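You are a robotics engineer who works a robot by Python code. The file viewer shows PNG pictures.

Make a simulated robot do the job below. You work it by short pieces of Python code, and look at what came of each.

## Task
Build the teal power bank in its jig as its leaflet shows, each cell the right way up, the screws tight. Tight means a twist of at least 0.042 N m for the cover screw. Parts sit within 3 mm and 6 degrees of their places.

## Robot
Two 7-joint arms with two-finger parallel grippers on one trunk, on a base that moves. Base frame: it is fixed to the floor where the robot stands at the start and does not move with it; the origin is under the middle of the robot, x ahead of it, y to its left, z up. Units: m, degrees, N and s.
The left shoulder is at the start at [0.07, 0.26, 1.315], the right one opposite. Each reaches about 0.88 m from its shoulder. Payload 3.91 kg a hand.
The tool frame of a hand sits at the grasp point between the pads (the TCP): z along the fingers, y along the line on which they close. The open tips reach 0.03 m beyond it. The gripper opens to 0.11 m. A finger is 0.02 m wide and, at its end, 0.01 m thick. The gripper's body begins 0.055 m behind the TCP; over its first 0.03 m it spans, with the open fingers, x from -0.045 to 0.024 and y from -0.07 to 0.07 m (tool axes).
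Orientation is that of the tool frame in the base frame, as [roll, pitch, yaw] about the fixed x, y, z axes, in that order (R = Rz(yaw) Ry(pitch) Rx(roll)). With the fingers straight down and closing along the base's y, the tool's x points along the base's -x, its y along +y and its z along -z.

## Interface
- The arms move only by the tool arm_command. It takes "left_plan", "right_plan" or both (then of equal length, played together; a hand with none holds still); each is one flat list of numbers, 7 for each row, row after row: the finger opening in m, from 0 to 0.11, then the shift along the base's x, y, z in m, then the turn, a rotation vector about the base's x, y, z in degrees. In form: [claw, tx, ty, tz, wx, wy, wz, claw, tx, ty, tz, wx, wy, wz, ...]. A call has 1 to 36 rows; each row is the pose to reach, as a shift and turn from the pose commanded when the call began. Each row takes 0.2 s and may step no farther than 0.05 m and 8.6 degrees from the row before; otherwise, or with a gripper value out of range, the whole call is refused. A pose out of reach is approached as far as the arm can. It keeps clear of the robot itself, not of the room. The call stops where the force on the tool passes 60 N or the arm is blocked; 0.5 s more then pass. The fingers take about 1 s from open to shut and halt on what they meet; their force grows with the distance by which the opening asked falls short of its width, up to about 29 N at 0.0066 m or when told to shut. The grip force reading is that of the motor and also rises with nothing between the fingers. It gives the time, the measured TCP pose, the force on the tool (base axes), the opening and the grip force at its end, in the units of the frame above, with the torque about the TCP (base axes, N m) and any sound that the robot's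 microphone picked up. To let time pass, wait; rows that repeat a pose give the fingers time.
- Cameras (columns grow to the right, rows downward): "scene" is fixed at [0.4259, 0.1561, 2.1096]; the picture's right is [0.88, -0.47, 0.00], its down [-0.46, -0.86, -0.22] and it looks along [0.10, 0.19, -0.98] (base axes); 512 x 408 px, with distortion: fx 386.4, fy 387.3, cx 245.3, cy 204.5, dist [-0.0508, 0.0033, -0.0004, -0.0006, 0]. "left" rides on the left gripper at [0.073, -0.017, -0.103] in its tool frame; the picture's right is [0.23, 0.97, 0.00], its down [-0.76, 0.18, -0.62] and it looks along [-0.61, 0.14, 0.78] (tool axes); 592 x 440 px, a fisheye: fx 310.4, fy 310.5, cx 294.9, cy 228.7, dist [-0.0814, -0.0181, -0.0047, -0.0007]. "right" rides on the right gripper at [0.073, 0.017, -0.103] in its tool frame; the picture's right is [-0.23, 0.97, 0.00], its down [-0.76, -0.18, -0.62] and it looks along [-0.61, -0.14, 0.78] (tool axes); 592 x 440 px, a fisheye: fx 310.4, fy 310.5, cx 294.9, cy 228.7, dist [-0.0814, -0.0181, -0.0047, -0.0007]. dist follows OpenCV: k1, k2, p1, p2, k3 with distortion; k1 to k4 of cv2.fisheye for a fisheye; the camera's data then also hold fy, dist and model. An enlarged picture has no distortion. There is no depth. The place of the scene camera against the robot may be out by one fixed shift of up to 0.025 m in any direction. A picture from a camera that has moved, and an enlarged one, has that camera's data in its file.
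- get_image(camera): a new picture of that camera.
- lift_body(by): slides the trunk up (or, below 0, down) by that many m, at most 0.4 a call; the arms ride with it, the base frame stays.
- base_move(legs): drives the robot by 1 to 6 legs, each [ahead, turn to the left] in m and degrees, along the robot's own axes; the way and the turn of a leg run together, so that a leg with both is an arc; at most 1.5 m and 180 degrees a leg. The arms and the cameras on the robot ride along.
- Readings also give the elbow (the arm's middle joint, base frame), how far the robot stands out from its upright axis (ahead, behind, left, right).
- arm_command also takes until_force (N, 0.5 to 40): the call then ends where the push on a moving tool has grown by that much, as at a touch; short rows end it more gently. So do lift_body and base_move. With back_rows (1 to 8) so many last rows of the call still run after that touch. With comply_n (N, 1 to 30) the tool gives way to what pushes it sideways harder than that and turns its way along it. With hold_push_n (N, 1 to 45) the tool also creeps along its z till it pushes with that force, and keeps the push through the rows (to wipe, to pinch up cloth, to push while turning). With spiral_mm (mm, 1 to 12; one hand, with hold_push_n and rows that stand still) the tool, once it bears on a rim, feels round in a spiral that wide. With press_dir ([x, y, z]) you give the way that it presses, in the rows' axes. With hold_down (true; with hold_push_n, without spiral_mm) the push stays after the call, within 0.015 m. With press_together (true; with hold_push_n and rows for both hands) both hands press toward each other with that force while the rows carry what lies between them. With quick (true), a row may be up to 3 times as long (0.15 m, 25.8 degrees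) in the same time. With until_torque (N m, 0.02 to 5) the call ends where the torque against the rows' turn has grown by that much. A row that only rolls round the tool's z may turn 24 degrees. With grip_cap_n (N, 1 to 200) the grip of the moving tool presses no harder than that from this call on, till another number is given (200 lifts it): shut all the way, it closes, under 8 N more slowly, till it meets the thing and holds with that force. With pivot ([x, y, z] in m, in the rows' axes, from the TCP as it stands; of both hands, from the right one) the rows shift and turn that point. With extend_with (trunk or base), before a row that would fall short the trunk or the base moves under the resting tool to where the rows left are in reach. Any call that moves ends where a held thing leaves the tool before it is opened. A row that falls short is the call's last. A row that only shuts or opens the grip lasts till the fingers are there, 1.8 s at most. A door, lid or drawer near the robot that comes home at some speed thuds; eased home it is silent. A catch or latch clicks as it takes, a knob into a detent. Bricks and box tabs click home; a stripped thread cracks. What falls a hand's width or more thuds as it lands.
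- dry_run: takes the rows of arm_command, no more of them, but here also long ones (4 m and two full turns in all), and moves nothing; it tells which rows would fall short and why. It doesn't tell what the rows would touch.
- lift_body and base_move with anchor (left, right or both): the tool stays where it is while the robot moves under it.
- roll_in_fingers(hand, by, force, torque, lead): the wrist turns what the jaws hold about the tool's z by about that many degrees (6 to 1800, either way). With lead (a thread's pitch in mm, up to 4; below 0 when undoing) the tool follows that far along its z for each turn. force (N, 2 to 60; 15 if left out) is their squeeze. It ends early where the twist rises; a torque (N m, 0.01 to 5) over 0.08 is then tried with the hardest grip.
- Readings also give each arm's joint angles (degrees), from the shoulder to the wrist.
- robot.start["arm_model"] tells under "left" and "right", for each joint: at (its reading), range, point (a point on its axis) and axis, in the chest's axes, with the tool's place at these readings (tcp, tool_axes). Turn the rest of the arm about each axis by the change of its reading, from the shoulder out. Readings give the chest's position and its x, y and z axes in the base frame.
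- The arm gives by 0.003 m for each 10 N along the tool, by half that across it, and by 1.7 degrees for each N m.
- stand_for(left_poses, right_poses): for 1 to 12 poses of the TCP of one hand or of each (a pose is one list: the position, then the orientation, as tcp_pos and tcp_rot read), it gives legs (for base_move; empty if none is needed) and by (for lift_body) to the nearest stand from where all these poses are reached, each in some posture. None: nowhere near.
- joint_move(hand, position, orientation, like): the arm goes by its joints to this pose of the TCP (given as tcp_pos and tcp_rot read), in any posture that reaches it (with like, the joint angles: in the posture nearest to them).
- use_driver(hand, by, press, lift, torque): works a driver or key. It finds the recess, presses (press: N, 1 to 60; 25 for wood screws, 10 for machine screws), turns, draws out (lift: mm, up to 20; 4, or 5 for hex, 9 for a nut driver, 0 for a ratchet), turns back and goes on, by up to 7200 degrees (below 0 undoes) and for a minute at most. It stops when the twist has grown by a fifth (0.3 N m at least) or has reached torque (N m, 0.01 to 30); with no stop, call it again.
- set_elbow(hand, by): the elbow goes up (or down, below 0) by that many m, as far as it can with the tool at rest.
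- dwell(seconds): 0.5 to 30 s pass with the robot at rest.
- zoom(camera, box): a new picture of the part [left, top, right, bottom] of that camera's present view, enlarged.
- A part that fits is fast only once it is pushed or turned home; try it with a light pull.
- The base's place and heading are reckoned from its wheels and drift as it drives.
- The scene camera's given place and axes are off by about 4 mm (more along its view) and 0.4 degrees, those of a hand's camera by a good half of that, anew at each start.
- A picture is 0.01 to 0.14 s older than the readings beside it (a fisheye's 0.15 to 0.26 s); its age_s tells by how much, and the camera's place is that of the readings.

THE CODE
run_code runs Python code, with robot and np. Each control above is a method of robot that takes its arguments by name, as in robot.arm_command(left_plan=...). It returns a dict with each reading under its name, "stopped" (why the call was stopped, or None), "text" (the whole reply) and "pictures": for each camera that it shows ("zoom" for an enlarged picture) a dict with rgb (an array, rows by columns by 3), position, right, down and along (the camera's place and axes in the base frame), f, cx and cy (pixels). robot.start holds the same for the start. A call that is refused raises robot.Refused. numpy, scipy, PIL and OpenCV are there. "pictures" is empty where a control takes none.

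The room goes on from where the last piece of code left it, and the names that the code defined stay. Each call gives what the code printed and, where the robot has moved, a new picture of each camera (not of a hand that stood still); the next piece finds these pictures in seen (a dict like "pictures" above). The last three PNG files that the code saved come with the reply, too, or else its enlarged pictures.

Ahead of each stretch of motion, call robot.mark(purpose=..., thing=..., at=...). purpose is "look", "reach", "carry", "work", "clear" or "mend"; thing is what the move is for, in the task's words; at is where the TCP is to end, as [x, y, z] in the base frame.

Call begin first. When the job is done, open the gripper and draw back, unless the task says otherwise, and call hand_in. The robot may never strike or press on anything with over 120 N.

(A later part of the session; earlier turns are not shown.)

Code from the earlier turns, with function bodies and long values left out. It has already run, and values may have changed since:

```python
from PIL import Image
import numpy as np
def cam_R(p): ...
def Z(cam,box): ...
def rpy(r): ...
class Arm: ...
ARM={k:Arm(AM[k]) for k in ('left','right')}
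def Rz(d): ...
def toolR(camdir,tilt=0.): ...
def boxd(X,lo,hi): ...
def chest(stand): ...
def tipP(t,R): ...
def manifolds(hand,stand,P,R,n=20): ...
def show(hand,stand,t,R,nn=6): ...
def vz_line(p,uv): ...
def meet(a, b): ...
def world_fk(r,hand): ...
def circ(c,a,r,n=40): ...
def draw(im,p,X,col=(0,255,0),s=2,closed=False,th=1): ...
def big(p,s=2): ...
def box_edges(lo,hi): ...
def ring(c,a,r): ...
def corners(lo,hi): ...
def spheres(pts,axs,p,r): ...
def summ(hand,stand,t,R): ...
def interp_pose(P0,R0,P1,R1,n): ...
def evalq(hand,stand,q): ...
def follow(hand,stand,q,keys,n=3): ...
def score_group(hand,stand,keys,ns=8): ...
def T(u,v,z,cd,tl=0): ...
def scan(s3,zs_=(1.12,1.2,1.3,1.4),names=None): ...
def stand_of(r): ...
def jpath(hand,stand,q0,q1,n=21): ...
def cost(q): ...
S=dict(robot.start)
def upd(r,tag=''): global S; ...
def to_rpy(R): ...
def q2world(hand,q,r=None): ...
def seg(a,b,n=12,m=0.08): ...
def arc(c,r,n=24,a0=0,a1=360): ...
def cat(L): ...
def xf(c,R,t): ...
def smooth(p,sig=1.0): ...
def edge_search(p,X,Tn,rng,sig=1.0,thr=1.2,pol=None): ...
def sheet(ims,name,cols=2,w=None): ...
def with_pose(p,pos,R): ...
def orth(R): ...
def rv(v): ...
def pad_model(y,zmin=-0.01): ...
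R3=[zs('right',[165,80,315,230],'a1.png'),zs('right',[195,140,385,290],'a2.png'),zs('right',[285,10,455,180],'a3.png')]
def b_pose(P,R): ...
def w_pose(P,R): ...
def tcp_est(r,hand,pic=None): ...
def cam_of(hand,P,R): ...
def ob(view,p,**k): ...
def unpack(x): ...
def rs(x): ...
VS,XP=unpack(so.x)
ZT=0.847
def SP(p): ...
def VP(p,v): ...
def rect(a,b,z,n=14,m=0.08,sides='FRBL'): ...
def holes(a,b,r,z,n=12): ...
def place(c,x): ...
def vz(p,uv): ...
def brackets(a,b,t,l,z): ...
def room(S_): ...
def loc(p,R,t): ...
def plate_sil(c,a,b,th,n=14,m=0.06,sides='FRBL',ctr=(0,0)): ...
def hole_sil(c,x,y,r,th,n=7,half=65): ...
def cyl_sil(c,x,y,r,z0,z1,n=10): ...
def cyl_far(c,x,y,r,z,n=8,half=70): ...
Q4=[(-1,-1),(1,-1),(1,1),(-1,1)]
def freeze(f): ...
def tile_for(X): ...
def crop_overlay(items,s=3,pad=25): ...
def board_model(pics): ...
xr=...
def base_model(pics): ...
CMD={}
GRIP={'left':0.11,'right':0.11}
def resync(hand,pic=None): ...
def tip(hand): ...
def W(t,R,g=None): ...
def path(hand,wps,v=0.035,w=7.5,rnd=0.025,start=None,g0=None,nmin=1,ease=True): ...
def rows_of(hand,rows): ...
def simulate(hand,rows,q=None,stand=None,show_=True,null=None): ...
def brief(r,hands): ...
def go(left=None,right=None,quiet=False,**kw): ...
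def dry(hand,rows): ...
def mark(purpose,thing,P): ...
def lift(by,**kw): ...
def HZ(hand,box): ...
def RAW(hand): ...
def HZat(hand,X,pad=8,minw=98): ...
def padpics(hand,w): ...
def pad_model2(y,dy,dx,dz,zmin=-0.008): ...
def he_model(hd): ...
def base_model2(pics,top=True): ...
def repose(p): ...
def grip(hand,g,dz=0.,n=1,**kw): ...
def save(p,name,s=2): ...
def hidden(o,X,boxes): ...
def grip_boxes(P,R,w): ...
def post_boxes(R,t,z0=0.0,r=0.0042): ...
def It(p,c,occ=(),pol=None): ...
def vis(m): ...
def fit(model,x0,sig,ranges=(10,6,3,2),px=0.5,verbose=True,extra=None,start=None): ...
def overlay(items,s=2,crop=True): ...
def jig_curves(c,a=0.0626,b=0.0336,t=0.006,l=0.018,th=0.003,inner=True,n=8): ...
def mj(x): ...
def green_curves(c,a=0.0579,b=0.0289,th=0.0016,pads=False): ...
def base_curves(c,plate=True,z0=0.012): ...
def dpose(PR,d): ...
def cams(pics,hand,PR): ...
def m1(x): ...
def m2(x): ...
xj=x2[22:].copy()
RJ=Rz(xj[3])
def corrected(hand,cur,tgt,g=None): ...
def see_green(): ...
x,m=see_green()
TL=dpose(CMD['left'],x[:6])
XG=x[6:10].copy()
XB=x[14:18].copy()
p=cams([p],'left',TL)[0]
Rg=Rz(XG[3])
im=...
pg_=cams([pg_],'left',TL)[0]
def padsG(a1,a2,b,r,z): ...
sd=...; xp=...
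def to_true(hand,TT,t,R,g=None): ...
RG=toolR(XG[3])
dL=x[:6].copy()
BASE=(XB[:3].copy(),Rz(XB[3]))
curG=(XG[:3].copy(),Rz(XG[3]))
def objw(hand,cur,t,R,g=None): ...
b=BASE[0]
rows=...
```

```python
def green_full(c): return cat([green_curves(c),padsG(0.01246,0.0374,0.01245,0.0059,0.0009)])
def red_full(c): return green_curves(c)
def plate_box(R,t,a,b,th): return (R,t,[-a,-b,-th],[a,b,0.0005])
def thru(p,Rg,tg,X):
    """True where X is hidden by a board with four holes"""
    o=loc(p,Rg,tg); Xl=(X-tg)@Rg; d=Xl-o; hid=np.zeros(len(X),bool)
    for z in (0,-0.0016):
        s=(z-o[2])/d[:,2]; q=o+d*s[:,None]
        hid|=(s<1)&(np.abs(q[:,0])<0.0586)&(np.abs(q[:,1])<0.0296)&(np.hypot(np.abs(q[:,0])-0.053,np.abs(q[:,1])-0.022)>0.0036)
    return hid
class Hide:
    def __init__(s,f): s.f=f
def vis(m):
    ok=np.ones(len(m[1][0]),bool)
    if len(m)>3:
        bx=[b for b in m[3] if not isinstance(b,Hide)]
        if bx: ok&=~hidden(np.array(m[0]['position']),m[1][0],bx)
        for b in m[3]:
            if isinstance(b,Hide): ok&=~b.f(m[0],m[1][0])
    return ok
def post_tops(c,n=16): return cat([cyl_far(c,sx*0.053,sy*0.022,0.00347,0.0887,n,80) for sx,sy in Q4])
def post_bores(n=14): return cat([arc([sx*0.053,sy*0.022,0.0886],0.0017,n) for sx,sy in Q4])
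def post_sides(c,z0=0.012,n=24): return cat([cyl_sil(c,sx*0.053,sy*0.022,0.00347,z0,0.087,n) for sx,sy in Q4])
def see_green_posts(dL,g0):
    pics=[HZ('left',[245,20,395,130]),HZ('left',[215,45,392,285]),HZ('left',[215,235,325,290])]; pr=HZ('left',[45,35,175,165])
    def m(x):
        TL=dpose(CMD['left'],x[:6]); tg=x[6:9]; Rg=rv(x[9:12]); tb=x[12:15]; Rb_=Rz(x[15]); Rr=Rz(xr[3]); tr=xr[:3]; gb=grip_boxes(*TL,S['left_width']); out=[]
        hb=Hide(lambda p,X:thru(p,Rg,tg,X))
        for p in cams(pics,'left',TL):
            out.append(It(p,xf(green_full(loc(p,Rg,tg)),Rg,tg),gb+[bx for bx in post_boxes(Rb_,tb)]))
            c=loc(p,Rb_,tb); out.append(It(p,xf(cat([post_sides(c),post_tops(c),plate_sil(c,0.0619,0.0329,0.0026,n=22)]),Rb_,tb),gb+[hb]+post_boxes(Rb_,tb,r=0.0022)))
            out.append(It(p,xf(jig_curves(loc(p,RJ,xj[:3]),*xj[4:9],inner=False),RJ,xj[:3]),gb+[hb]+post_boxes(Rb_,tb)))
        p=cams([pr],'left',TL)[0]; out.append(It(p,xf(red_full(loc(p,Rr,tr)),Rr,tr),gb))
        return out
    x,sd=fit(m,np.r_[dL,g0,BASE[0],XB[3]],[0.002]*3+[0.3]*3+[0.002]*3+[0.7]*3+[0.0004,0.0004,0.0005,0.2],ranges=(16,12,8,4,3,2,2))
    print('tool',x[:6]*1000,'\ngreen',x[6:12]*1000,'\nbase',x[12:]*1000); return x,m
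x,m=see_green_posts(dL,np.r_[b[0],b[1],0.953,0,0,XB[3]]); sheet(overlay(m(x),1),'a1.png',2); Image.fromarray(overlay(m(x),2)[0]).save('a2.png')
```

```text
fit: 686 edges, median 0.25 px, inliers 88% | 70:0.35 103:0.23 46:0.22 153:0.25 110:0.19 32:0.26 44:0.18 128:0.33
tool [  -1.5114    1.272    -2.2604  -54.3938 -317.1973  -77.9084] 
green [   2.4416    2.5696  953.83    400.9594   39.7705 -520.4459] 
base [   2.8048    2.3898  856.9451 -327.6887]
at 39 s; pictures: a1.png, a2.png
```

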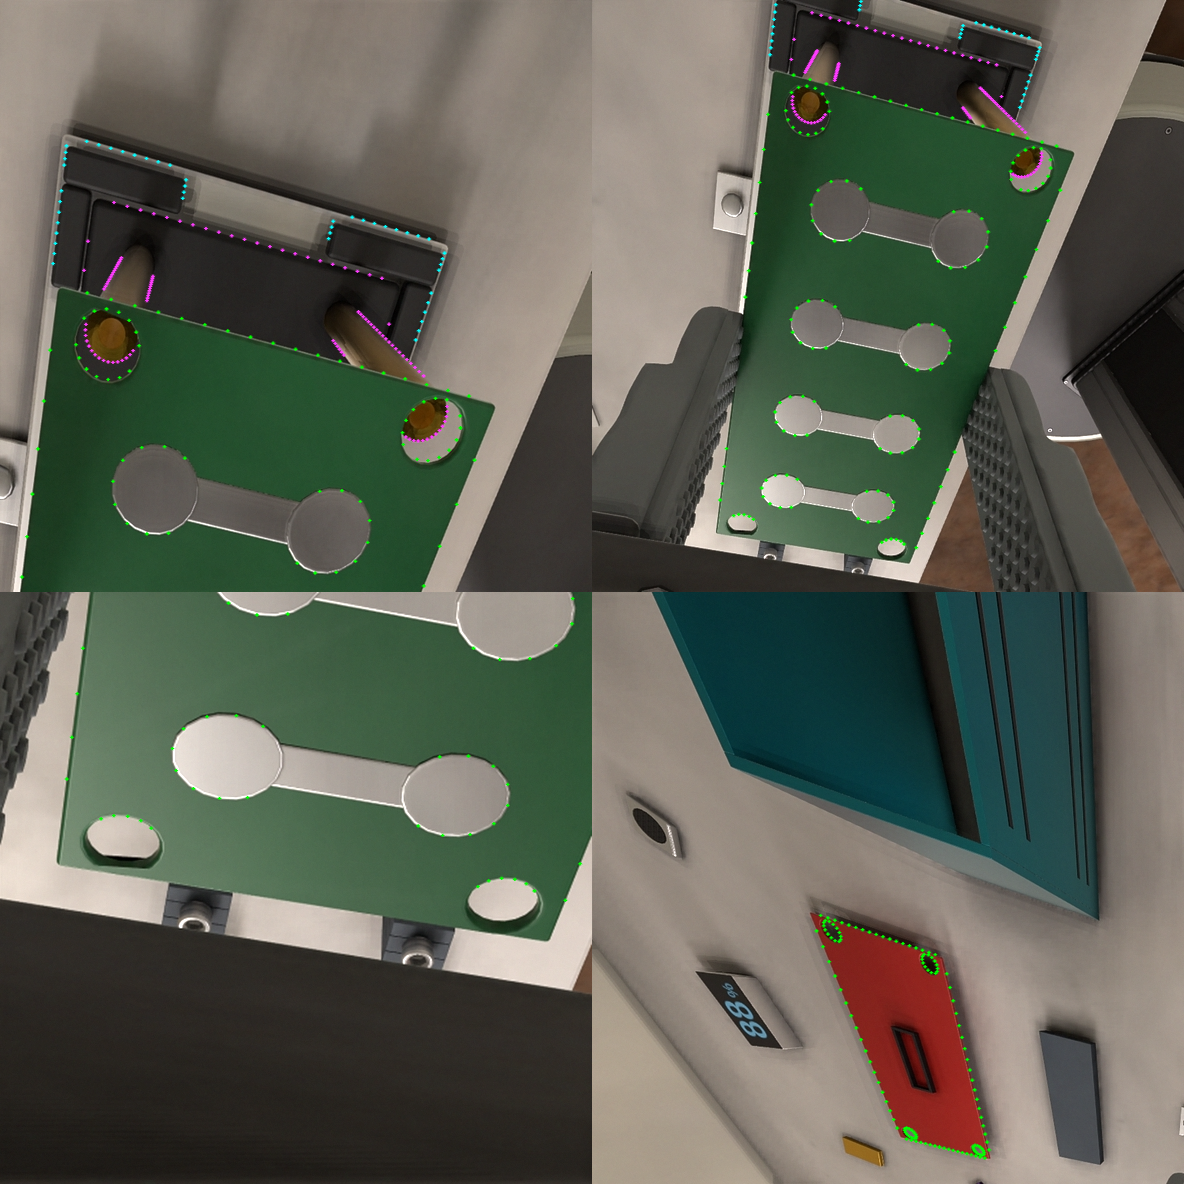

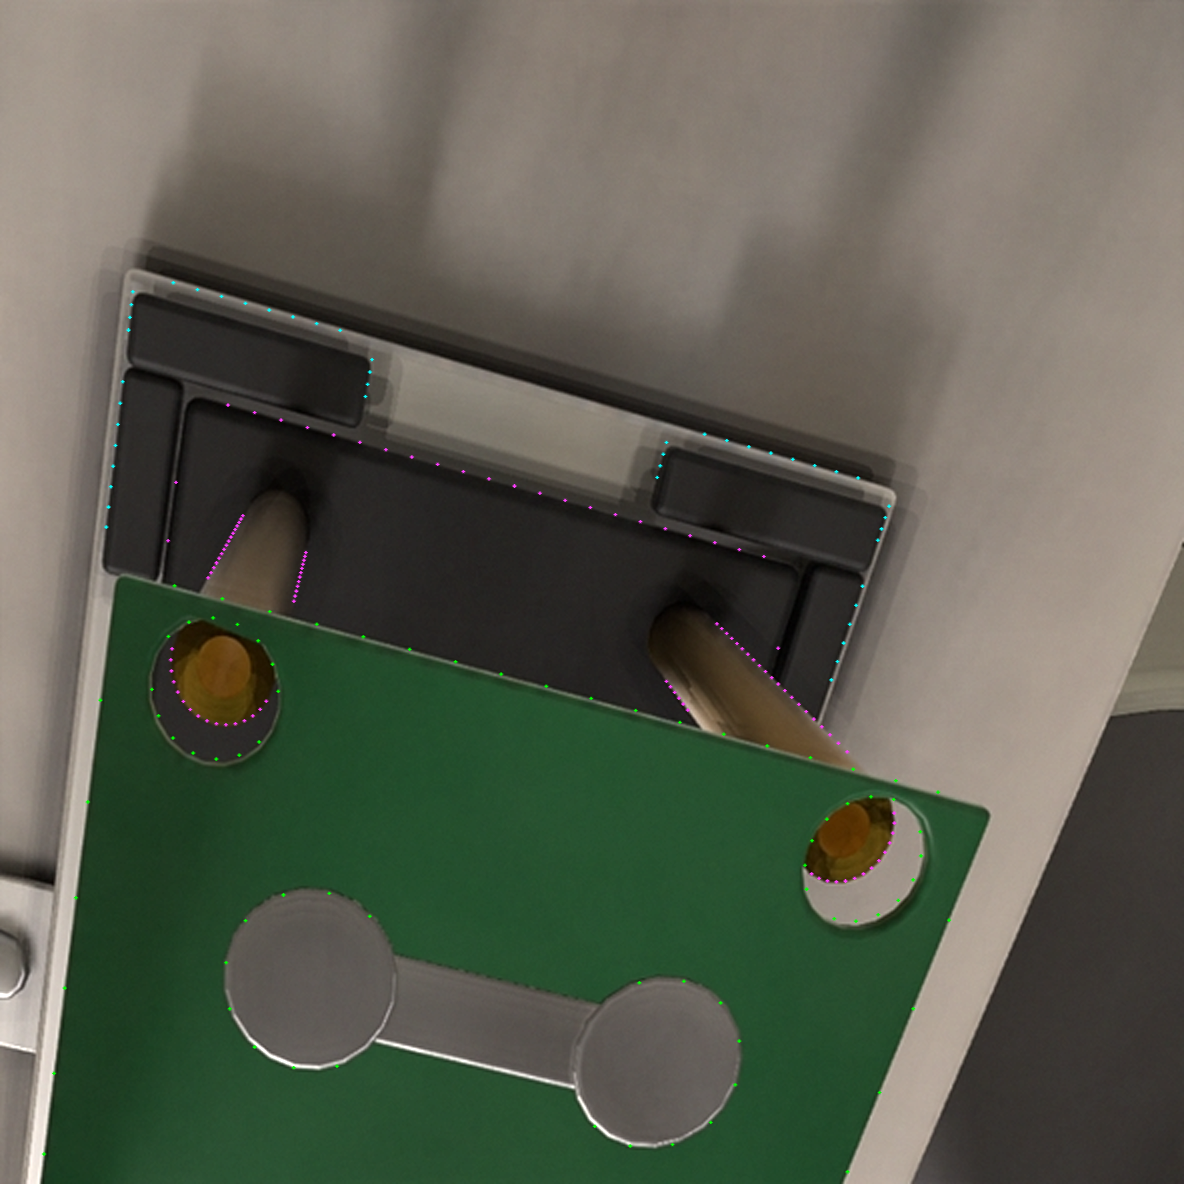

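```python
DARK=(1,1,1)
def SZ(box): p=Z('scene',box); smooth(p); return with_pose(p,*VS['s'])
def see_green_posts(dL,g0,rngs=(12,8,4,3,2,2)):
    pics=[HZ('left',[245,20,395,130]),HZ('left',[215,45,392,285]),HZ('left',[215,235,325,290])]; pr=HZ('left',[45,35,175,165]); ps=SZ([265,205,350,273])
    def m(x):
        TL=dpose(CMD['left'],x[:6]); tg=x[6:9]; Rg=rv(x[9:12]); tb=x[12:15]; Rb_=Rz(x[15]); Rr=Rz(xr[3]); tr=xr[:3]; gb=grip_boxes(*TL,S['left_width']); out=[]
        hb=Hide(lambda p,X:thru(p,Rg,tg,X)); gs=gb+[(TL[1],TL[0],[-0.05,-0.05,-0.33],[0.10,0.05,-0.075])]
        for p,g in [(p,gb) for p in cams(pics,'left',TL)]+[(with_pose(ps,ps['position']+[x[16],x[17],0],cam_R(ps)),gs)]:
            out.append(It(p,xf(green_full(loc(p,Rg,tg)),Rg,tg),g))
            c=loc(p,Rb_,tb); out.append(It(p,xf(cat([post_sides(c),post_tops(c),plate_sil(c,0.0619,0.0329,0.0026,n=22)]),Rb_,tb),g+[hb]+post_boxes(Rb_,tb,r=0.0022)))
            out.append(It(p,xf(jig_curves(loc(p,RJ,xj[:3]),*xj[4:9],inner=False),RJ,xj[:3]),g+[hb]+post_boxes(Rb_,tb),DARK))
        p=cams([pr],'left',TL)[0]; out.append(It(p,xf(red_full(loc(p,Rr,tr)),Rr,tr),gb))
        return out
    x,sd=fit(m,np.r_[dL,g0,BASE[0],XB[3],0,0],[0.002]*3+[0.3]*3+[0.002]*3+[0.7]*3+[0.0004,0.0004,0.0005,0.2]+[0.0005]*2,ranges=rngs)
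    print('tool',x[:6]*1000,'\ngreen',x[6:12]*1000,'\nbase',x[12:]*1000); return x,m
x,m=see_green_posts(x[:6]+[0.001,0,0,0,0,0],x[6:12]+[0.001,0,0,0,0,0],(6,4,3,2,2)); o=overlay(m(x),2); sheet([o[0],o[3]],'a1.png',2,900)
```

```text
fit: 896 edges, median 0.25 px, inliers 89% | 70:0.32 102:0.26 46:0.19 153:0.25 108:0.22 33:0.28 44:0.18 51:0.38 111:0.21 50:0.41 128:0.25
tool [  -0.7254    1.0488   -2.1376  -40.8164 -292.2248  103.8024] 
green [   3.2302    2.3539  953.9779  432.0883   54.2781 -338.4157] 
base [   3.5454    2.1518  856.9376 -118.6006   -0.2083    0.1217]
at 39 s; pictures: a1.png
```

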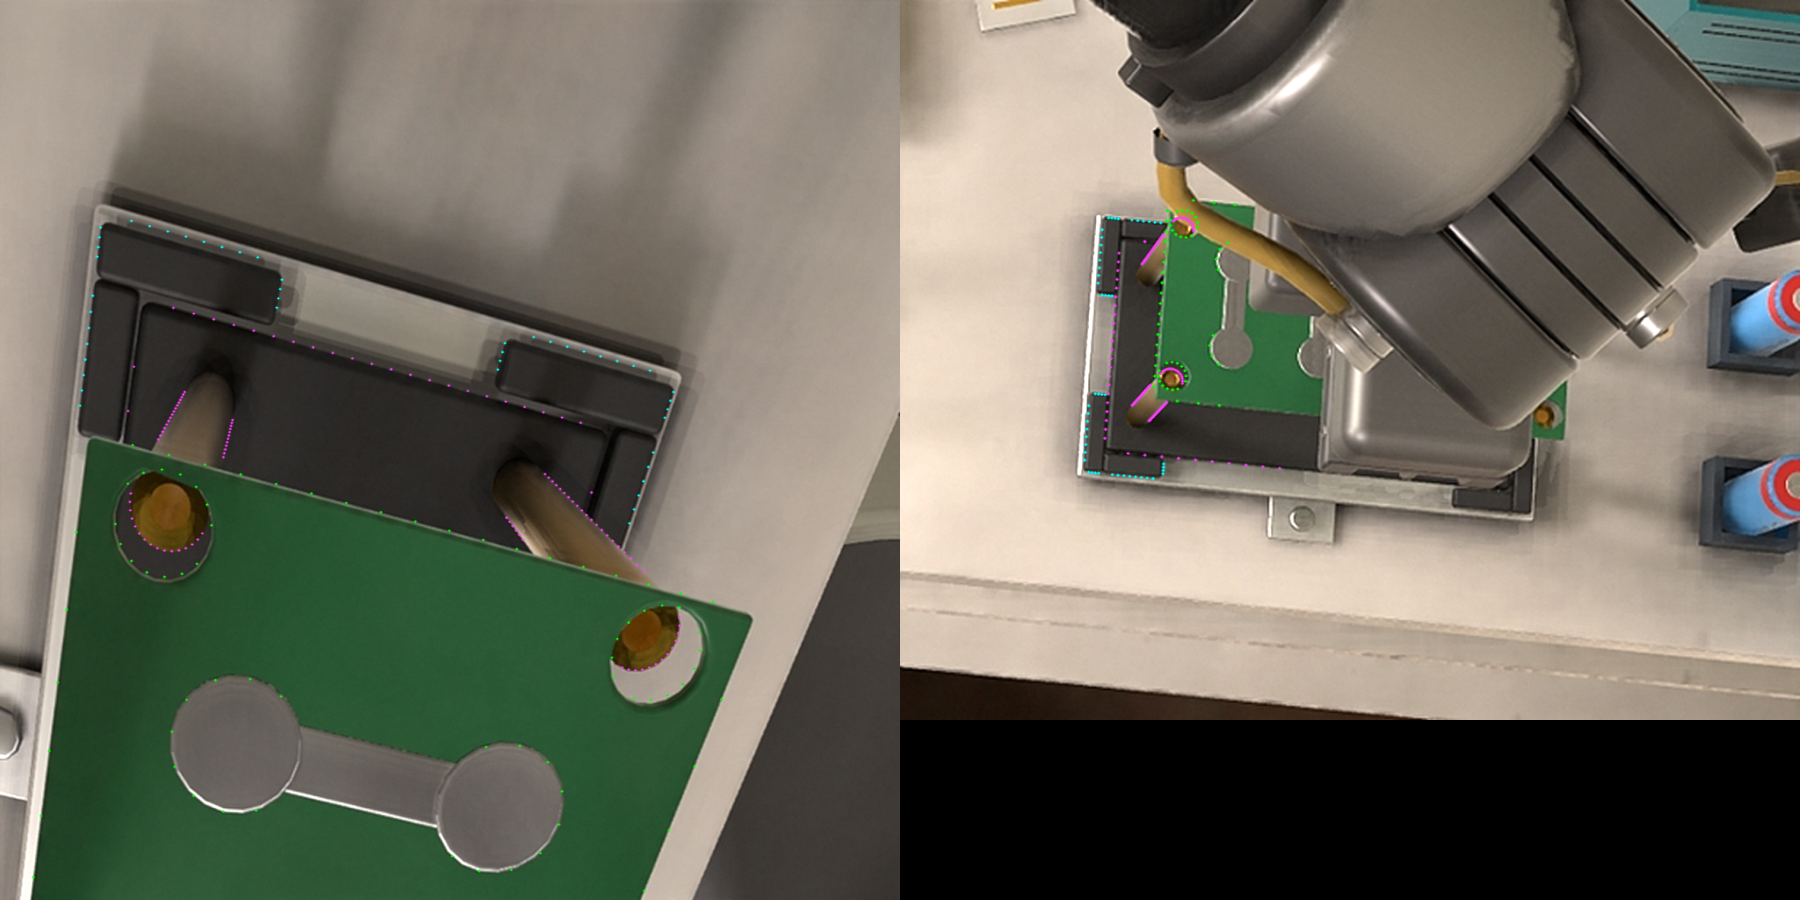

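```python
BASE=(x[12:15].copy(),Rz(x[15])); XB=x[12:16].copy(); b=BASE[0]; curG=(x[6:9].copy(),rv(x[9:12])); dL=x[:6].copy()
def zrows(hand,cur,xy,R,zs_,g=None):
    g=GRIP[hand] if g is None else g
    return [objw(hand,cur,[xy[0],xy[1],z],R,g) for z in zs_]
zz=[0.9525,0.951,0.9497,0.9485,0.9473,0.946,0.9445,0.942]+list(np.arange(0.9375,0.866,-0.005))+[0.8645,0.8625,0.861,0.8598,0.8586,0.8574,0.8562]
print(len(zz))
r=go(left=zrows('left',curG,b,BASE[1],zz),until_force=4)
```

```text
30
left tip [  5.5   1.6 861.5] off [-0.5  0.1  0.3] [-0. -0. -0.] w 56.9 grip 29.3 F [-0.1 -0.1  0. ] M [ 0.03 -0.01 -0.04]
   q [101, -7, -119, 98, -59, 7, -50] elbow [-0.18  0.09  1.27] clear 0.099 bench trunk 1.215
   t 45.3 stopped: stopped in row 28 (left hand): the force on the tool changed by as much as was asked; the commanded pose now lies on the row's line, as far along as the tool got ["left joints allow a turn about the tool's z of: [130.0, -230.0]", "stopped in row 28 (left hand): the force on the tool changed by as much as was asked; the commanded pose now lies on the row's line, as far along as the tool got"]
at 45 s; pictures: scene, left
```

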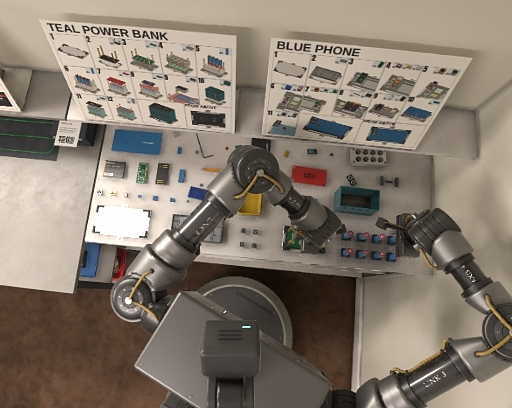

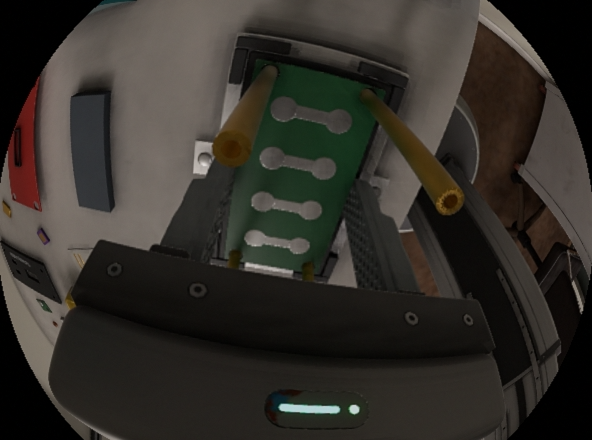

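```python
pics=[HZ('left',[215,25,420,285])]
def m(x):
    TL=dpose(CMD['left'],x[:6]); tg=x[6:9]; Rg=rv(x[9:12]); tb=x[12:15]; Rb_=Rz(x[15]); gb=grip_boxes(*TL,S['left_width']); p=cams(pics,'left',TL)[0]; c=loc(p,Rb_,tb)
    return [It(p,xf(green_full(loc(p,Rg,tg)),Rg,tg),gb+post_boxes(Rb_,tb)),It(p,xf(cat([post_sides(c),post_tops(c)]),Rb_,tb),gb+post_boxes(Rb_,tb,r=0.0022)),It(p,xf(jig_curves(loc(p,RJ,xj[:3]),*xj[4:9],inner=False),RJ,xj[:3]),gb+post_boxes(Rb_,tb),DARK)]
x,sd=fit(m,np.r_[dL,b[0],b[1],0.861,0,0,0,b,XB[3]],[0.002]*3+[0.3]*3+[0.002]*3+[0.7]*3+[0.0004,0.0004,0.0005,0.2],ranges=(12,8,4,3,2,2)); print(x[:6]*1000,x[6:12]*1000,x[12:]*1000); dL=x[:6].copy()
ims=overlay(m(x),1)
CELLXY=[(u,v) for v in (0.0125,-0.0125) for u in (-0.0375,-0.0125,0.0125,0.0375)]
def holder_curves(c,rc=0.0097,rp=0.00405,a=0.058,b=0.029,H=0.025,n=14):
    return cat([arc([u,v,0],rc,n) for u,v in CELLXY]+[arc([sx*0.053,sy*0.022,0],rp,10) for sx,sy in Q4]+[rect(a,b,0,16)])
ph=[SP(tile_for(np.array([[0.15,0.27,0.85],[0.26,0.32,0.87]]))),VP(R3[1],'r3')]
def mh(y): return [It(p,xf(holder_curves(None,*y[4:8]),Rz(y[3]),y[:3])) for p in ph]
xh,sd=fit(mh,[0.2043,0.3043,0.873,3.7,0.0097,0.00405,0.058,0.029],[0.002,0.002,0.002,1,0.001,0.0005,0.001,0.001],ranges=(4,3,2,2)); print(xh*1000,sd*1000); ims+=crop_overlay(mh(xh))
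sheet(ims,'a1.png',3,600)
GB=np.vstack([corners([-0.024,-0.066,-0.105],[0.024,0.066,-0.055]),corners([-0.045,-0.022,-0.105],[-0.024,0.022,-0.065]),corners([0.06,-0.033,-0.135],[0.098,0.033,-0.095])])
TH=62; RH=toolR(xh[3],TH); eh=Rz(xh[3])[:,0]; tH=np.r_[xh[:2],0.862]-0.02*eh
def holder_in(): return [W([0.004,0.002,0.90],toolR(0)),W([0.0,0.02,0.965],toolR(0,15),0.075),W([0.0,0.11,0.93],toolR(2,TH-5)),W([0.03,0.26,0.893],RH),W(tH-0.05*eh+[0,0,0.026],RH)]
rows=path('left',holder_in()+[W(tH,RH)],g0=0.068)
for dz in (0,-0.04,-0.08):
    s_=stand_of(S); ev=simulate('left',rows,stand=s_[:3]+(s_[3]+dz,))
```

```text
fit: 305 edges, median 0.17 px, inliers 96% | 123:0.14 125:0.25 57:0.10
[ -1.3153   0.313   -2.998  -57.2645  14.3405 134.0652] [   4.6201    1.9062  861.2209  461.1376    8.9393 -252.3625] [   3.9204    2.1572  856.2606 -377.7968]
fit: 332 edges, median 0.20 px, inliers 95% | 173:0.17 159:0.26
[ 204.0201  304.0442  873.4548 3476.6793    9.6448    3.8847   57.4196   29.2369] [ 0.0792  0.1198  0.196  77.1743  0.0411  0.0823  0.1245  0.1104]
left sim 20 rows: err 0.0000, margin 16 (row 0), clear -0.004 shelf (row 15), end [  72.   -3. -107.   21.   -5.   32.  -99.] [-0.21  0.09  1.09]
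left sim 20 rows: err 0.0000, margin 17 (row 0), clear -0.000 shelf (row 15), end [  77.    3. -105.   35.   -9.   25.  -99.] [-0.24  0.11  1.08]
left sim 20 rows: err 0.0000, margin 18 (row 0), clear 0.006 shelf (row 15), end [  81.    6. -103.   43.  -13.   22.  -98.] [-0.25  0.13  1.07]
at 45 s; pictures: a1.png
```

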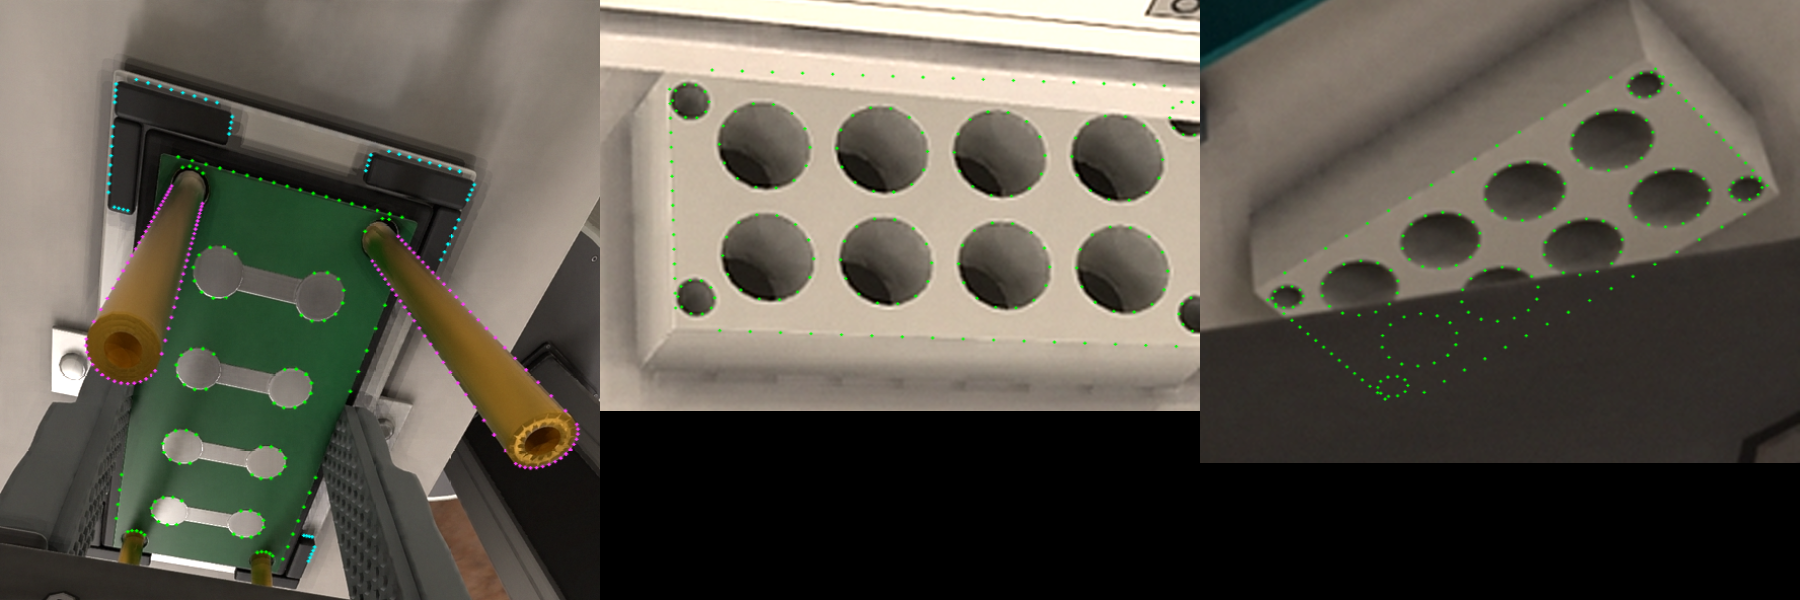

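```python
s_=stand_of(S)
def hold_path(TH,lift_=0.02,ofs=0.02):
    RH=toolR(xh[3],TH); tH=np.r_[xh[:2],0.864]-ofs*eh
    return RH,tH,[W([-0.01,0.12,0.864+lift_+0.004],RH),W([0.0,0.27,0.864+lift_],RH),W(tH+[0,0,lift_],RH),W(tH,RH)]
for TH in (62,66):
  RH,tH,wp=hold_path(TH)
  rows=path('left',wp[1:],start=wp[0][:2])
  for z in (1.17,1.13,1.09,1.05):
    stn=s_[:3]+(z,); print(TH,z)
    for mm in manifolds('left',stn,wp[0][0],wp[0][1],10):
        if len(mm)<20: continue
        for m_ in mm[4::7]:
            ev=simulate('left',rows,q=m_[0],stand=stn,show_=False); w=min(ev,key=lambda e:e[3])
            print('    ',m_[0].round(0),'el',m_[4].round(2),'c0 %.3f'%m_[2],'| err %.3f clr %.3f %s'%(max(e[1] for e in ev),w[3],w[4]),ev[-1][0].round(0),ev[-1][5].round(2))
```

```text
6] c0 0.033 | err 0.000 clr 0.011 back [  80.    6.  -97.   43.  -17.   21. -103.] [-0.26  0.13  1.06]
     [  64.   43.  -76.  119.  -30.  -20. -100.] el [-0.51  0.13  1.01] c0 0.046 | err 0.000 clr 0.011 back [  76.    5.  -82.   39.  -29.   17. -117.] [-0.25  0.12  1.04]
     [  52.   39.  -56.  119.  -44.  -21. -103.] el [-0.5   0.11  0.95] c0 0.046 | err 0.000 clr 0.011 back [  73.    3.  -66.   35.  -39.   12. -131.] [-0.24  0.12  1.03]
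     [  42.   31.  -37.  118.  -60.  -24. -107.] el [-0.47  0.08  0.9 ] c0 -0.006 | err 0.000 clr -0.004 bench [  71.    0.  -50.   28.  -47.    5. -145.] [-0.23  0.11  1.03]
     [  35.   21.  -19.  117.  -77.  -27. -110.] el [-0.42  0.05  0.85] c0 -0.050 | err 0.000 clr -0.047 bench [  70.   -3.  -33.   22.  -52.   -5. -160.] [-0.22  0.1   1.03]
62 1.09
     [ 108.   35. -135.  122.    9.  -18.  -85.] el [-0.45  0.16  1.17] c0 0.033 | err 0.000 clr -0.009 shelf [  92.    5. -127.   49.    6.   21.  -73.] [-0.25  0.14  1.08]
     [  97.   42. -115.  122.   -7.  -18.  -88.] el [-0.49  0.16  1.11] c0 0.016 | err 0.000 clr 0.004 shelf [  88.    7. -112.   49.   -7.   21.  -86.] [-0.26  0.14  1.06]
     [ 83.  44. -95. 122. -21. -18. -91.] el [-0.5   0.15  1.05] c0 0.034 | err 0.000 clr 0.011 back [  84.    8.  -97.   47.  -20.   19. -100.] [-0.26  0.14  1.04]
     [ 70.  44. -75. 122. -34. -19. -93.] el [-0.5   0.14  1.  ] c0 0.046 | err 0.000 clr 0.011 back [  80.    7.  -81.   44.  -32.   15. -114.] [-0.26  0.13  1.03]
     [ 58.  39. -55. 121. -49. -21. -96.] el [-0.49  0.13  0.94] c0 0.035 | err 0.000 clr 0.011 back [  76.    5.  -65.   40.  -42.    9. -127.] [-0.25  0.13  1.01]
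     [ 48.  31. -36. 121. -65. -23. -98.] el [-0.46  0.1   0.88] c0 -0.020 | err 0.000 clr -0.019 bench [  73.    2.  -49.   35.  -50.    1. -141.] [-0.24  0.12  1.  ]
     [  41.   21.  -19.  120.  -83.  -26. -100.] el [-0.41  0.07  0.84] c0 -0.065 | err 0.000 clr -0.063 bench [  71.   -1.  -31.   30.  -55.  -10. -155.] [-0.23  0.11  0.99]
62 1.05
     [ 115.   35. -135.  124.    6.  -17.  -80.] el [-0.46  0.15  1.16] c0 0.041 | err 0.000 clr -0.002 shelf [  96.    6. -128.   52.    6.   21.  -69.] [-0.26  0.14  1.07]
     [ 104.   42. -116.  124.   -9.  -17.  -82.] el [-0.49  0.15  1.11] c0 0.020 | err 0.000 clr 0.010 shelf [  93.    8. -113.   52.   -8.   21.  -83.] [-0.27  0.14  1.05]
     [ 90.  44. -96. 124. -24. -17. -84.] el [-0.5   0.16  1.05] c0 0.035 | err 0.000 clr 0.011 back [ 88.   9. -98.  50. -21.  19. -96.] [-0.27  0.14  1.03]
     [ 77.  44. -76. 123. -37. -18. -86.] el [-0.5   0.15  0.99] c0 0.046 | err 0.000 clr 0.011 back [  83.    8.  -82.   47.  -33.   15. -109.] [-0.27  0.14  1.01]
     [ 65.  40. -56. 123. -52. -19. -88.] el [-0.48  0.14  0.93] c0 0.029 | err 0.000 clr 0.011 back [  79.    6.  -66.   43.  -44.    9. -123.] [-0.26  0.13  0.99]
     [ 54.  32. -37. 122. -68. -21. -90.] el [-0.45  0.12  0.88] c0 -0.027 | err 0.000 clr -0.026 bench [  76.    3.  -50.   38.  -52.    0. -136.] [-0.24  0.12  0.98]
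66 1.17
     [  93.   35. -136.  116.   22.  -17. -100.] el [-0.45  0.16  1.16] c0 0.023 | err 0.000 clr -0.007 shelf [  79.    2. -126.   36.   14.   24.  -77.] [-0.24  0.12  1.08]
     [  82.   41. -117.  116.    7.  -17. -104.] el [-0.49  0.15  1.11] c0 0.020 | err 0.000 clr 0.005 shelf [  77.    4. -111.   37.    1.   25.  -92.] [-0.25  0.12  1.07]
     [  69.   44.  -96.  116.   -7.  -17. -108.] el [-0.51  0.14  1.06] c0 0.039 | err 0.000 clr 0.011 back [  74.    4.  -96.   37.  -11.   24. -106.] [-0.25  0.12  1.06]
     [  56.   44.  -76.  116.  -20.  -17. -112.] el [-0.52  0.11  1.01] c0 0.039 | err 0.000 clr 0.011 back [  71.    3.  -81.   33.  -23.   22. -121.] [-0.24  0.11  1.05]
     [  43.   40.  -56.  115.  -34.  -19. -116.] el [-0.51  0.08  0.96] c0 0.039 | err 0.000 clr 0.011 back [  69.    1.  -67.   28.  -34.   19. -135.] [-0.23  0.1   1.05]
     [  33.   32.  -37.  115.  -49.  -21. -120.] el [-0.49  0.05  0.91] c0 0.001 | err 0.000 clr 0.005 bench [  70.   -3.  -54.   18.  -42.   17. -150.] [-0.21  0.09  1.06]
     [  27.   21.  -19.  113.  -66.  -25. -124.] el [-0.44  0.01  0.86] c0 -0.041 | err 0.000 clr -0.037 bench [  71.   -5.  -52.   13.  -43.   18. -153.] [-0.2   0.09  1.07]
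     [  24.    9.   -3.  112.  -84.  -30. -128.] el [-0.38 -0.03  0.84] c0 -0.064 | err 0.000 clr -0.061 bench [  71.   -5.  -52.   11.  -43.   18. -154.] [-0.2   0.09  1.07]
66 1.13
     [  98.   36. -135.  119.   17.  -18.  -96.] el [-0.46  0.16  1.15] c0 0.021 | err 0.000 clr -0.005 shelf [  85.    5. -126.   44.   12.   21.  -76.] [-0.25  0.13  1.08]
     [  87.   43. -115.  119.    3.  -18.  -99.] el [-0.49  0.16  1.1 ] c0 0.018 | err 0.000 clr 0.008 shelf [  81.    7. -111.   45.   -1.   22.  -90.] [-0.26  0.13  1.06]
     [  74.   45.  -95.  119.  -11.  -18. -102.] el [-0.51  0.14  1.05] c0 0.039 | err 0.000 clr 0.011 back [  78.    7.  -95.   44.  -14.   21. -104.] [-0.26  0.13  1.05]
     [  60.   44.  -75.  119.  -24.  -19. -105.] el [-0.52  0.12  0.99] c0 0.039 | err 0.000 clr 0.011 back [  74.    6.  -80.   41.  -26.   18. -118.] [-0.26  0.12  1.03]
     [  48.   40.  -55.  119.  -38.  -20. -109.] el [-0.51  0.1   0.94] c0 0.034 | err 0.000 clr 0.011 back [  71.    4.  -65.   37.  -36.   13. -132.] [-0.25  0.12  1.02]
     [  38.   32.  -36.  118.  -54.  -22. -112.] el [-0.48  0.07  0.89] c0 -0.019 | err 0.000 clr -0.017 bench [  69.    1.  -49.   32.  -45.    7. -146.] [-0.24  0.11  1.01]
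     [  32.   21.  -18.  117.  -71.  -25. -115.] el [-0.43  0.03  0.84] c0 -0.063 | err 0.000 clr -0.060 bench [  68.   -2.  -33.   26.  -51.   -2. -160.] [-0.23  0.1   1.01]
66 1.09
     [ 105.   37. -136.  122.   15.  -18.  -90.] el [-0.46  0.16  1.15] c0 0.024 | err 0.000 clr -0.001 shelf [  90.    6. -127.   49.   11.   19.  -73.] [-0.26  0.14  1.07]
     [  94.   43. -116.  122.   -0.  -18.  -93.] el [-0.49  0.16  1.1 ] c0 0.017 | err 0.000 clr 0.008 shelf [  86.    9. -112.   50.   -2.   20.  -86.] [-0.27  0.14  1.05]
     [ 81.  46. -96. 122. -14. -18. -96.] el [-0.51  0.15  1.04] c0 0.039 | err 0.000 clr 0.011 back [  82.    9.  -96.   49.  -15.   19. -100.] [-0.27  0.14  1.03]
     [ 67.  45. -76. 122. -28. -19. -98.] el [-0.51  0.14  0.99] c0 0.039 | err 0.000 clr 0.011 back [  77.    9.  -81.   46.  -27.   16. -114.] [-0.27  0.13  1.01]
     [  55.   41.  -56.  122.  -42.  -20. -100.] el [-0.5   0.12  0.93] c0 0.024 | err 0.000 clr 0.011 back [  74.    6.  -65.   43.  -38.   11. -127.] [-0.26  0.13  1.  ]
     [  45.   33.  -37.  121.  -58.  -22. -103.] el [-0.47  0.09  0.87] c0 -0.030 | err 0.000 clr -0.028 bench [  71.    4.  -49.   38.  -46.    4. -140.] [-0.25  0.12  0.98]
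     [  38.   22.  -19.  120.  -75.  -24. -105.] el [-0.42  0.06  0.83] c0 -0.076 | err 0.000 clr -0.074 bench [  68.    0.  -32.   34.  -53.   -6. -154.] [-0.24  0.11  0.97]
66 1.05
     [ 111.   37. -134.  124.   10.  -17.  -85.] el [-0.47  0.15  1.14] c0 0.028 | err 0.000 clr 0.006 shelf [  94.    7. -126.   53.    9.   19.  -71.] [-0.27  0.14  1.06]
     [ 100.   43. -115.  124.   -5.  -17.  -87.] el [-0.5   0.15  1.09] c0 0.021 | err 0.000 clr 0.011 back [  90.   10. -111.   53.   -4.   19.  -84.] [-0.28  0.14  1.04]
     [ 86.  46. -95. 124. -19. -18. -89.] el [-0.51  0.15  1.03] c0 0.039 | err 0.000 clr 0.011 back [ 86.  11. -96.  52. -17.  18. -97.] [-0.28  0.14  1.02]
     [ 73.  45. -74. 124. -32. -18. -91.] el [-0.51  0.14  0.97] c0 0.039 | err 0.000 clr 0.011 back [  81.   10.  -80.   50.  -29.   15. -111.] [-0.28  0.14  1.  ]
     [ 60.  41. -54. 123. -47. -19. -93.] el [-0.5   0.13  0.92] c0 0.011 | err 0.000 clr 0.011 back [  77.    8.  -64.   46.  -40.    9. -124.] [-0.27  0.13  0.98]
     [ 50.  33. -36. 123. -63. -21. -95.] el [-0.46  0.11  0.86] c0 -0.044 | err 0.000 clr -0.043 bench [  73.    4.  -48.   42.  -49.    1. -137.] [-0.25  0.12  0.96]
     [ 44.  22. -18. 122. -81. -23. -97.] el [-0.41  0.09  0.82] c0 -0.089 | err 0.000 clr -0.088 bench [  70.    1.  -31.   38.  -56.   -9. -150.] [-0.24  0.11  0.95]
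at 45 s; pictures: none, as the robot has not moved
```

```python
OBST={'shell':([0.095,0.10,ZT],[0.225,0.174,0.934]),'cells':([0.127,-0.042,ZT],[0.303,0.04,0.915]),'tray':([-0.226,0.062,ZT],[-0.146,0.2,0.872]),
      'postsL':([-0.054,-0.025,ZT],[-0.045,0.029,0.947]),'postsR':([0.053,-0.025,ZT],[0.062,0.029,0.947]),'screws':([-0.203,-0.04,ZT],[-0.149,0.02,0.866]),
      'display':([-0.007,0.294,ZT],[0.03,0.318,0.859]),'red':([-0.054,0.186,ZT],[0.067,0.251,0.864]),'phone':([-0.43,-0.04,ZT],[-0.26,0.045,0.868]),'cover':([-0.198,0.229,ZT],[-0.131,0.356,0.855])}
def finger_pts(w):
    L=[]
    for s in (-1,1):
        for z,th in ((0.03,0.009),(0.012,0.0105),(0.008,0.015),(-0.02,0.016),(-0.05,0.017)):
            L+=[[x_,s*(w/2+y_),z] for x_ in (-0.0105,0.0105) for y_ in (0,th)]
    return np.array(L)
def clear_all(hand,stand,q,w,held=None,skip=()):
    A=ARM[hand]; c,Rc=chest(stand); p,r_,pts,axs=A.fk(q); pts=pts@Rc.T+c; axs=axs@Rc.T; P=Rc@p+c; R=Rc@r_
    Sx=spheres(pts,axs,P,R); d=room(Sx); F=finger_pts(w)
    if held is not None: F=np.vstack([F,held])
    F=P+F@R.T; Sx=np.vstack([Sx,np.c_[F,np.zeros(len(F))]]); Sx[:,2]-=0.002
    for k,(lo,hi) in OBST.items():
        if k not in skip: d[k]=float((boxd(Sx[:,:3],lo,hi)-Sx[:,3]).min())
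    return d
def check(hand,rows,q=None,stand=None,held=None,skip=(),n=6):
    stand=stand or stand_of(S); ev=simulate(hand,rows,q,stand,show_=False); D=[clear_all(hand,stand,e[0],min(max(r_[2],0.0),0.11) if r_[2]>0.001 else S[hand+'_width'],held,skip) for e,r_ in zip(ev,rows)]
    mn={k:(min(d[k] for d in D),int(np.argmin([d[k] for d in D]))) for k in D[0]}
    print('%s %d rows err %.4f margin %.0f end'%(hand,len(rows),max(e[1] for e in ev),min(e[2] for e in ev)),ev[-1][0].round(0),ev[-1][5].round(2),' '.join('%s %.0f@%d'%(k,v[0]*1000,v[1]) for k,v in sorted(mn.items(),key=lambda a:a[1][0])[:n]))
    return ev
TH=64; RH=toolR(xh[3],TH); eh=Rz(xh[3])[:,0]; tH=np.r_[xh[:2],0.8645]-0.02*eh
t=tip('left')
stage=W([0.02,0.13,0.895],RH,0.074)
rows1=path('left',[W([t[0],t[1],0.93],CMD['left'][1]),W([0.008,0.02,0.965],toolR(0,8),0.074),W([0.02,0.10,0.945],toolR(2,35)),stage],g0=0.068,v=0.03)
ev=check('left',rows1)
s13=s_[:3]+(1.13,)
ev2=check('left',[stage],q=ev[-1][0],stand=s13); check('right',[CMD['right']+(0.036,)],stand=s13)
rows2=path('left',[W([0.03,0.26,0.886],RH),W(tH-0.04*eh+[0,0,0.02],RH),W(tH,RH)],start=stage[:2],g0=0.074)
for mm in manifolds('left',s13,stage[0],stage[1],10):
    if len(mm)>20:
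        for m_ in mm[8:34:4]: print(m_[0].round(0),m_[4].round(3),round(m_[2],3),end=' '); check('left',rows2,q=m_[0],stand=s13,n=5)
```

```text
left 13 rows err 0.0000 margin 16 end [  75.   37. -111.  108.    2.  -15. -105.] [-0.46  0.15  1.12] postsL 18@0 shelf 20@11 leaf 21@12 red 22@12 postsR 24@0 tray 46@12
left 1 rows err 0.0000 margin 29 end [  86.   39. -108.  115.   -6.  -17.  -95.] [-0.47  0.16  1.1 ] shelf 13@0 red 22@0 postsL 31@0 tray 46@0 bench 49@0 postsR 61@0
right 1 rows err 0.0000 margin 11 end [ 127.   26. -121.   98.  -73.   31. -137.] [ 0.32 -0.23  1.33] wall 58@0 cells 83@0 shell 97@0 leaf 165@0 shelf 167@0 postsR 175@0
[  96.   35. -125.  115.    6.  -17.  -91.] [-0.443  0.165  1.145] 0.015 left 10 rows err 0.0000 margin 22 end [  84.    5. -119.   45.    4.   22.  -82.] [-0.25  0.13  1.08] shelf -2@5 leaf 10@5 red 10@4 back 11@9 display 18@3
[  89.   38. -114.  115.   -2.  -17.  -94.] [-0.46   0.163  1.113] 0.011 left 10 rows err 0.0000 margin 29 end [  82.    6. -111.   45.   -4.   22.  -90.] [-0.26  0.13  1.07] shelf 6@5 red 10@4 back 11@9 display 18@3 bench 19@9
[  82.   40. -102.  115.  -10.  -18.  -96.] [-0.472  0.158  1.08 ] 0.019 left 10 rows err 0.0000 margin 30 end [  80.    7. -102.   44.  -11.   21.  -98.] [-0.26  0.13  1.06] red 10@4 back 11@9 shelf 13@4 display 18@3 bench 19@9
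[ 74.  40. -91. 115. -18. -18. -99.] [-0.479  0.151  1.047] 0.04 left 10 rows err 0.0000 margin 30 end [  78.    7.  -93.   43.  -18.   20. -107.] [-0.26  0.13  1.05] red 10@4 back 11@9 display 18@3 bench 19@9 shelf 27@5
[  67.   40.  -79.  115.  -26.  -19. -101.] [-0.481  0.141  1.014] 0.049 left 10 rows err 0.0000 margin 29 end [  76.    6.  -84.   41.  -25.   18. -115.] [-0.26  0.13  1.04] red 10@4 back 11@9 display 18@3 bench 19@9 shelf 36@7
[  60.   38.  -67.  115.  -34.  -20. -103.] [-0.478  0.129  0.981] 0.049 left 10 rows err 0.0000 margin 28 end [  74.    5.  -75.   39.  -32.   16. -123.] [-0.25  0.12  1.03] red 10@4 back 11@9 display 18@3 bench 19@9 shelf 33@6
[  53.   35.  -56.  114.  -42.  -21. -106.] [-0.47   0.115  0.949] 0.044 left 10 rows err 0.0000 margin 27 end [  72.    4.  -66.   36.  -38.   13. -131.] [-0.25  0.12  1.03] red 10@4 back 11@9 display 18@3 bench 19@9 shelf 32@6
at 45 s; pictures: none, as the robot has not moved
```

```python
mark('clear','green board',tipP([0.008,0.02,0.965],toolR(0)))
r=grip('left',0.068)
mark('reach','cell holder',tipP(tH,RH))
r=go(left=rows1)
r=lift(-0.086,anchor='both')
```

```text
left tip [  4.9   2.2 860.5] off [-1.1  0.9 -0.7] [-0.4 -0.   0.1] w 67.7 grip 0.1 F [-0.6 -0.7  1.6] M [0.04 0.01 0.01]
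   q [101, -7, -118, 99, -59, 7, -50] elbow [-0.18  0.09  1.27] clear 0.099 bench trunk 1.215
   t 45.8 stopped: None ['left_mean force: [-0.28, -0.57, 1.46]', 'right_mean force: [-0.09, -0.29, 0.24]', "left joints allow a turn about the tool's z of: [130.0, -230.0]"]
left tip [ 17.6 132.2 894.1] off [-2.4  2.3 -0.9] [-0.2  0.2 -0.1] w 73.7 grip 0.0 F [-0.3  0.1 -0.1] M [ 0.03 -0.03 -0.03]
   q [74, 37, -109, 107, 1, -15, -106] elbow [-0.46  0.15  1.12] clear 0.022 leaf trunk 1.218
   t 48.9 stopped: None ["left joints allow a turn about the tool's z of: [70.0, -290.0]"]
left tip [ 17.8 132.6 894.6] off [-2.2  2.7 -0.4] [-0.2  0.2 -0.1] w 73.7 grip 0.0 F [-0.6  0.9 -0.2] M [ 0.   -0.02  0.02]
   q [86, 39, -108, 115, -7, -17, -94] elbow [-0.47  0.16  1.1 ] clear 0.011 shelf trunk 1.129
right tip [ 238.7    0.7 1000. ] off [-1.4  0.5  0. ] [ 0.4 -0.1 -0.2] w 35.6 grip 0.0 F [0.5 0.5 0.1] M [-0.01 -0.03  0.  ]
   q [127, 26, -120, 98, -73, 30, -137] elbow [ 0.32 -0.23  1.33] clear 0.059 wall trunk 1.129
   t 50.8 stopped: None []
at 51 s; pictures: scene, left
```

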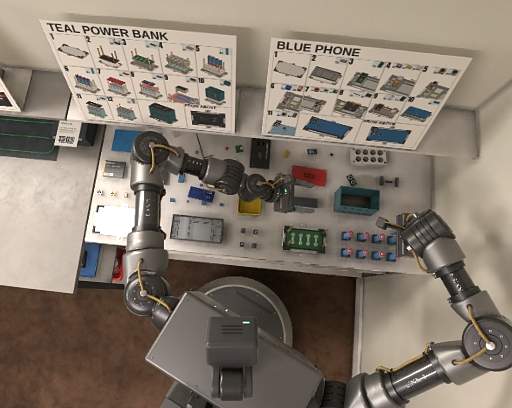

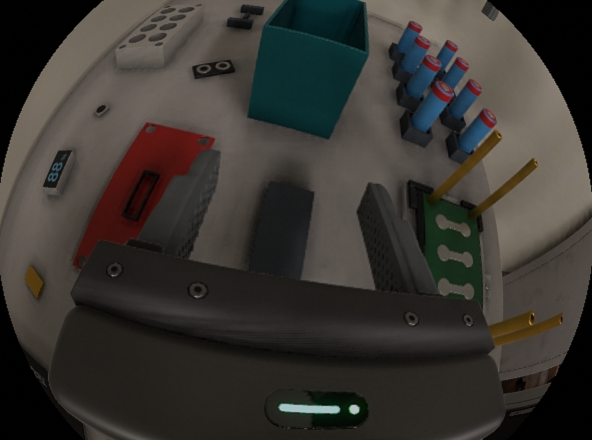

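```python
r=upd(robot.set_elbow(hand='left',by=-0.095)); brief(r,['left'])
save(HZ('right',[0,0,592,440]),'a1.png'); pL=HZ('left',[90,0,250,120]); save(pL,'a2.png'); save(SZ([275,212,340,264]),'a3.png')
```

```text
left tip [ 17.7 132.2 893.7] off [-2.2  2.3 -1.2] [-0.2  0.3 -0.1] w 73.7 grip 0.1 F [ 0.4 -0.6  0. ] M [0.   0.01 0.  ]
   q [64, 39, -74, 115, -29, -18, -102] elbow [-0.48  0.14  1.  ] clear 0.050 bench trunk 1.131
   t 52.2 stopped: None []
at 52 s; pictures: scene, a1.png, a2.png, a3.png
```

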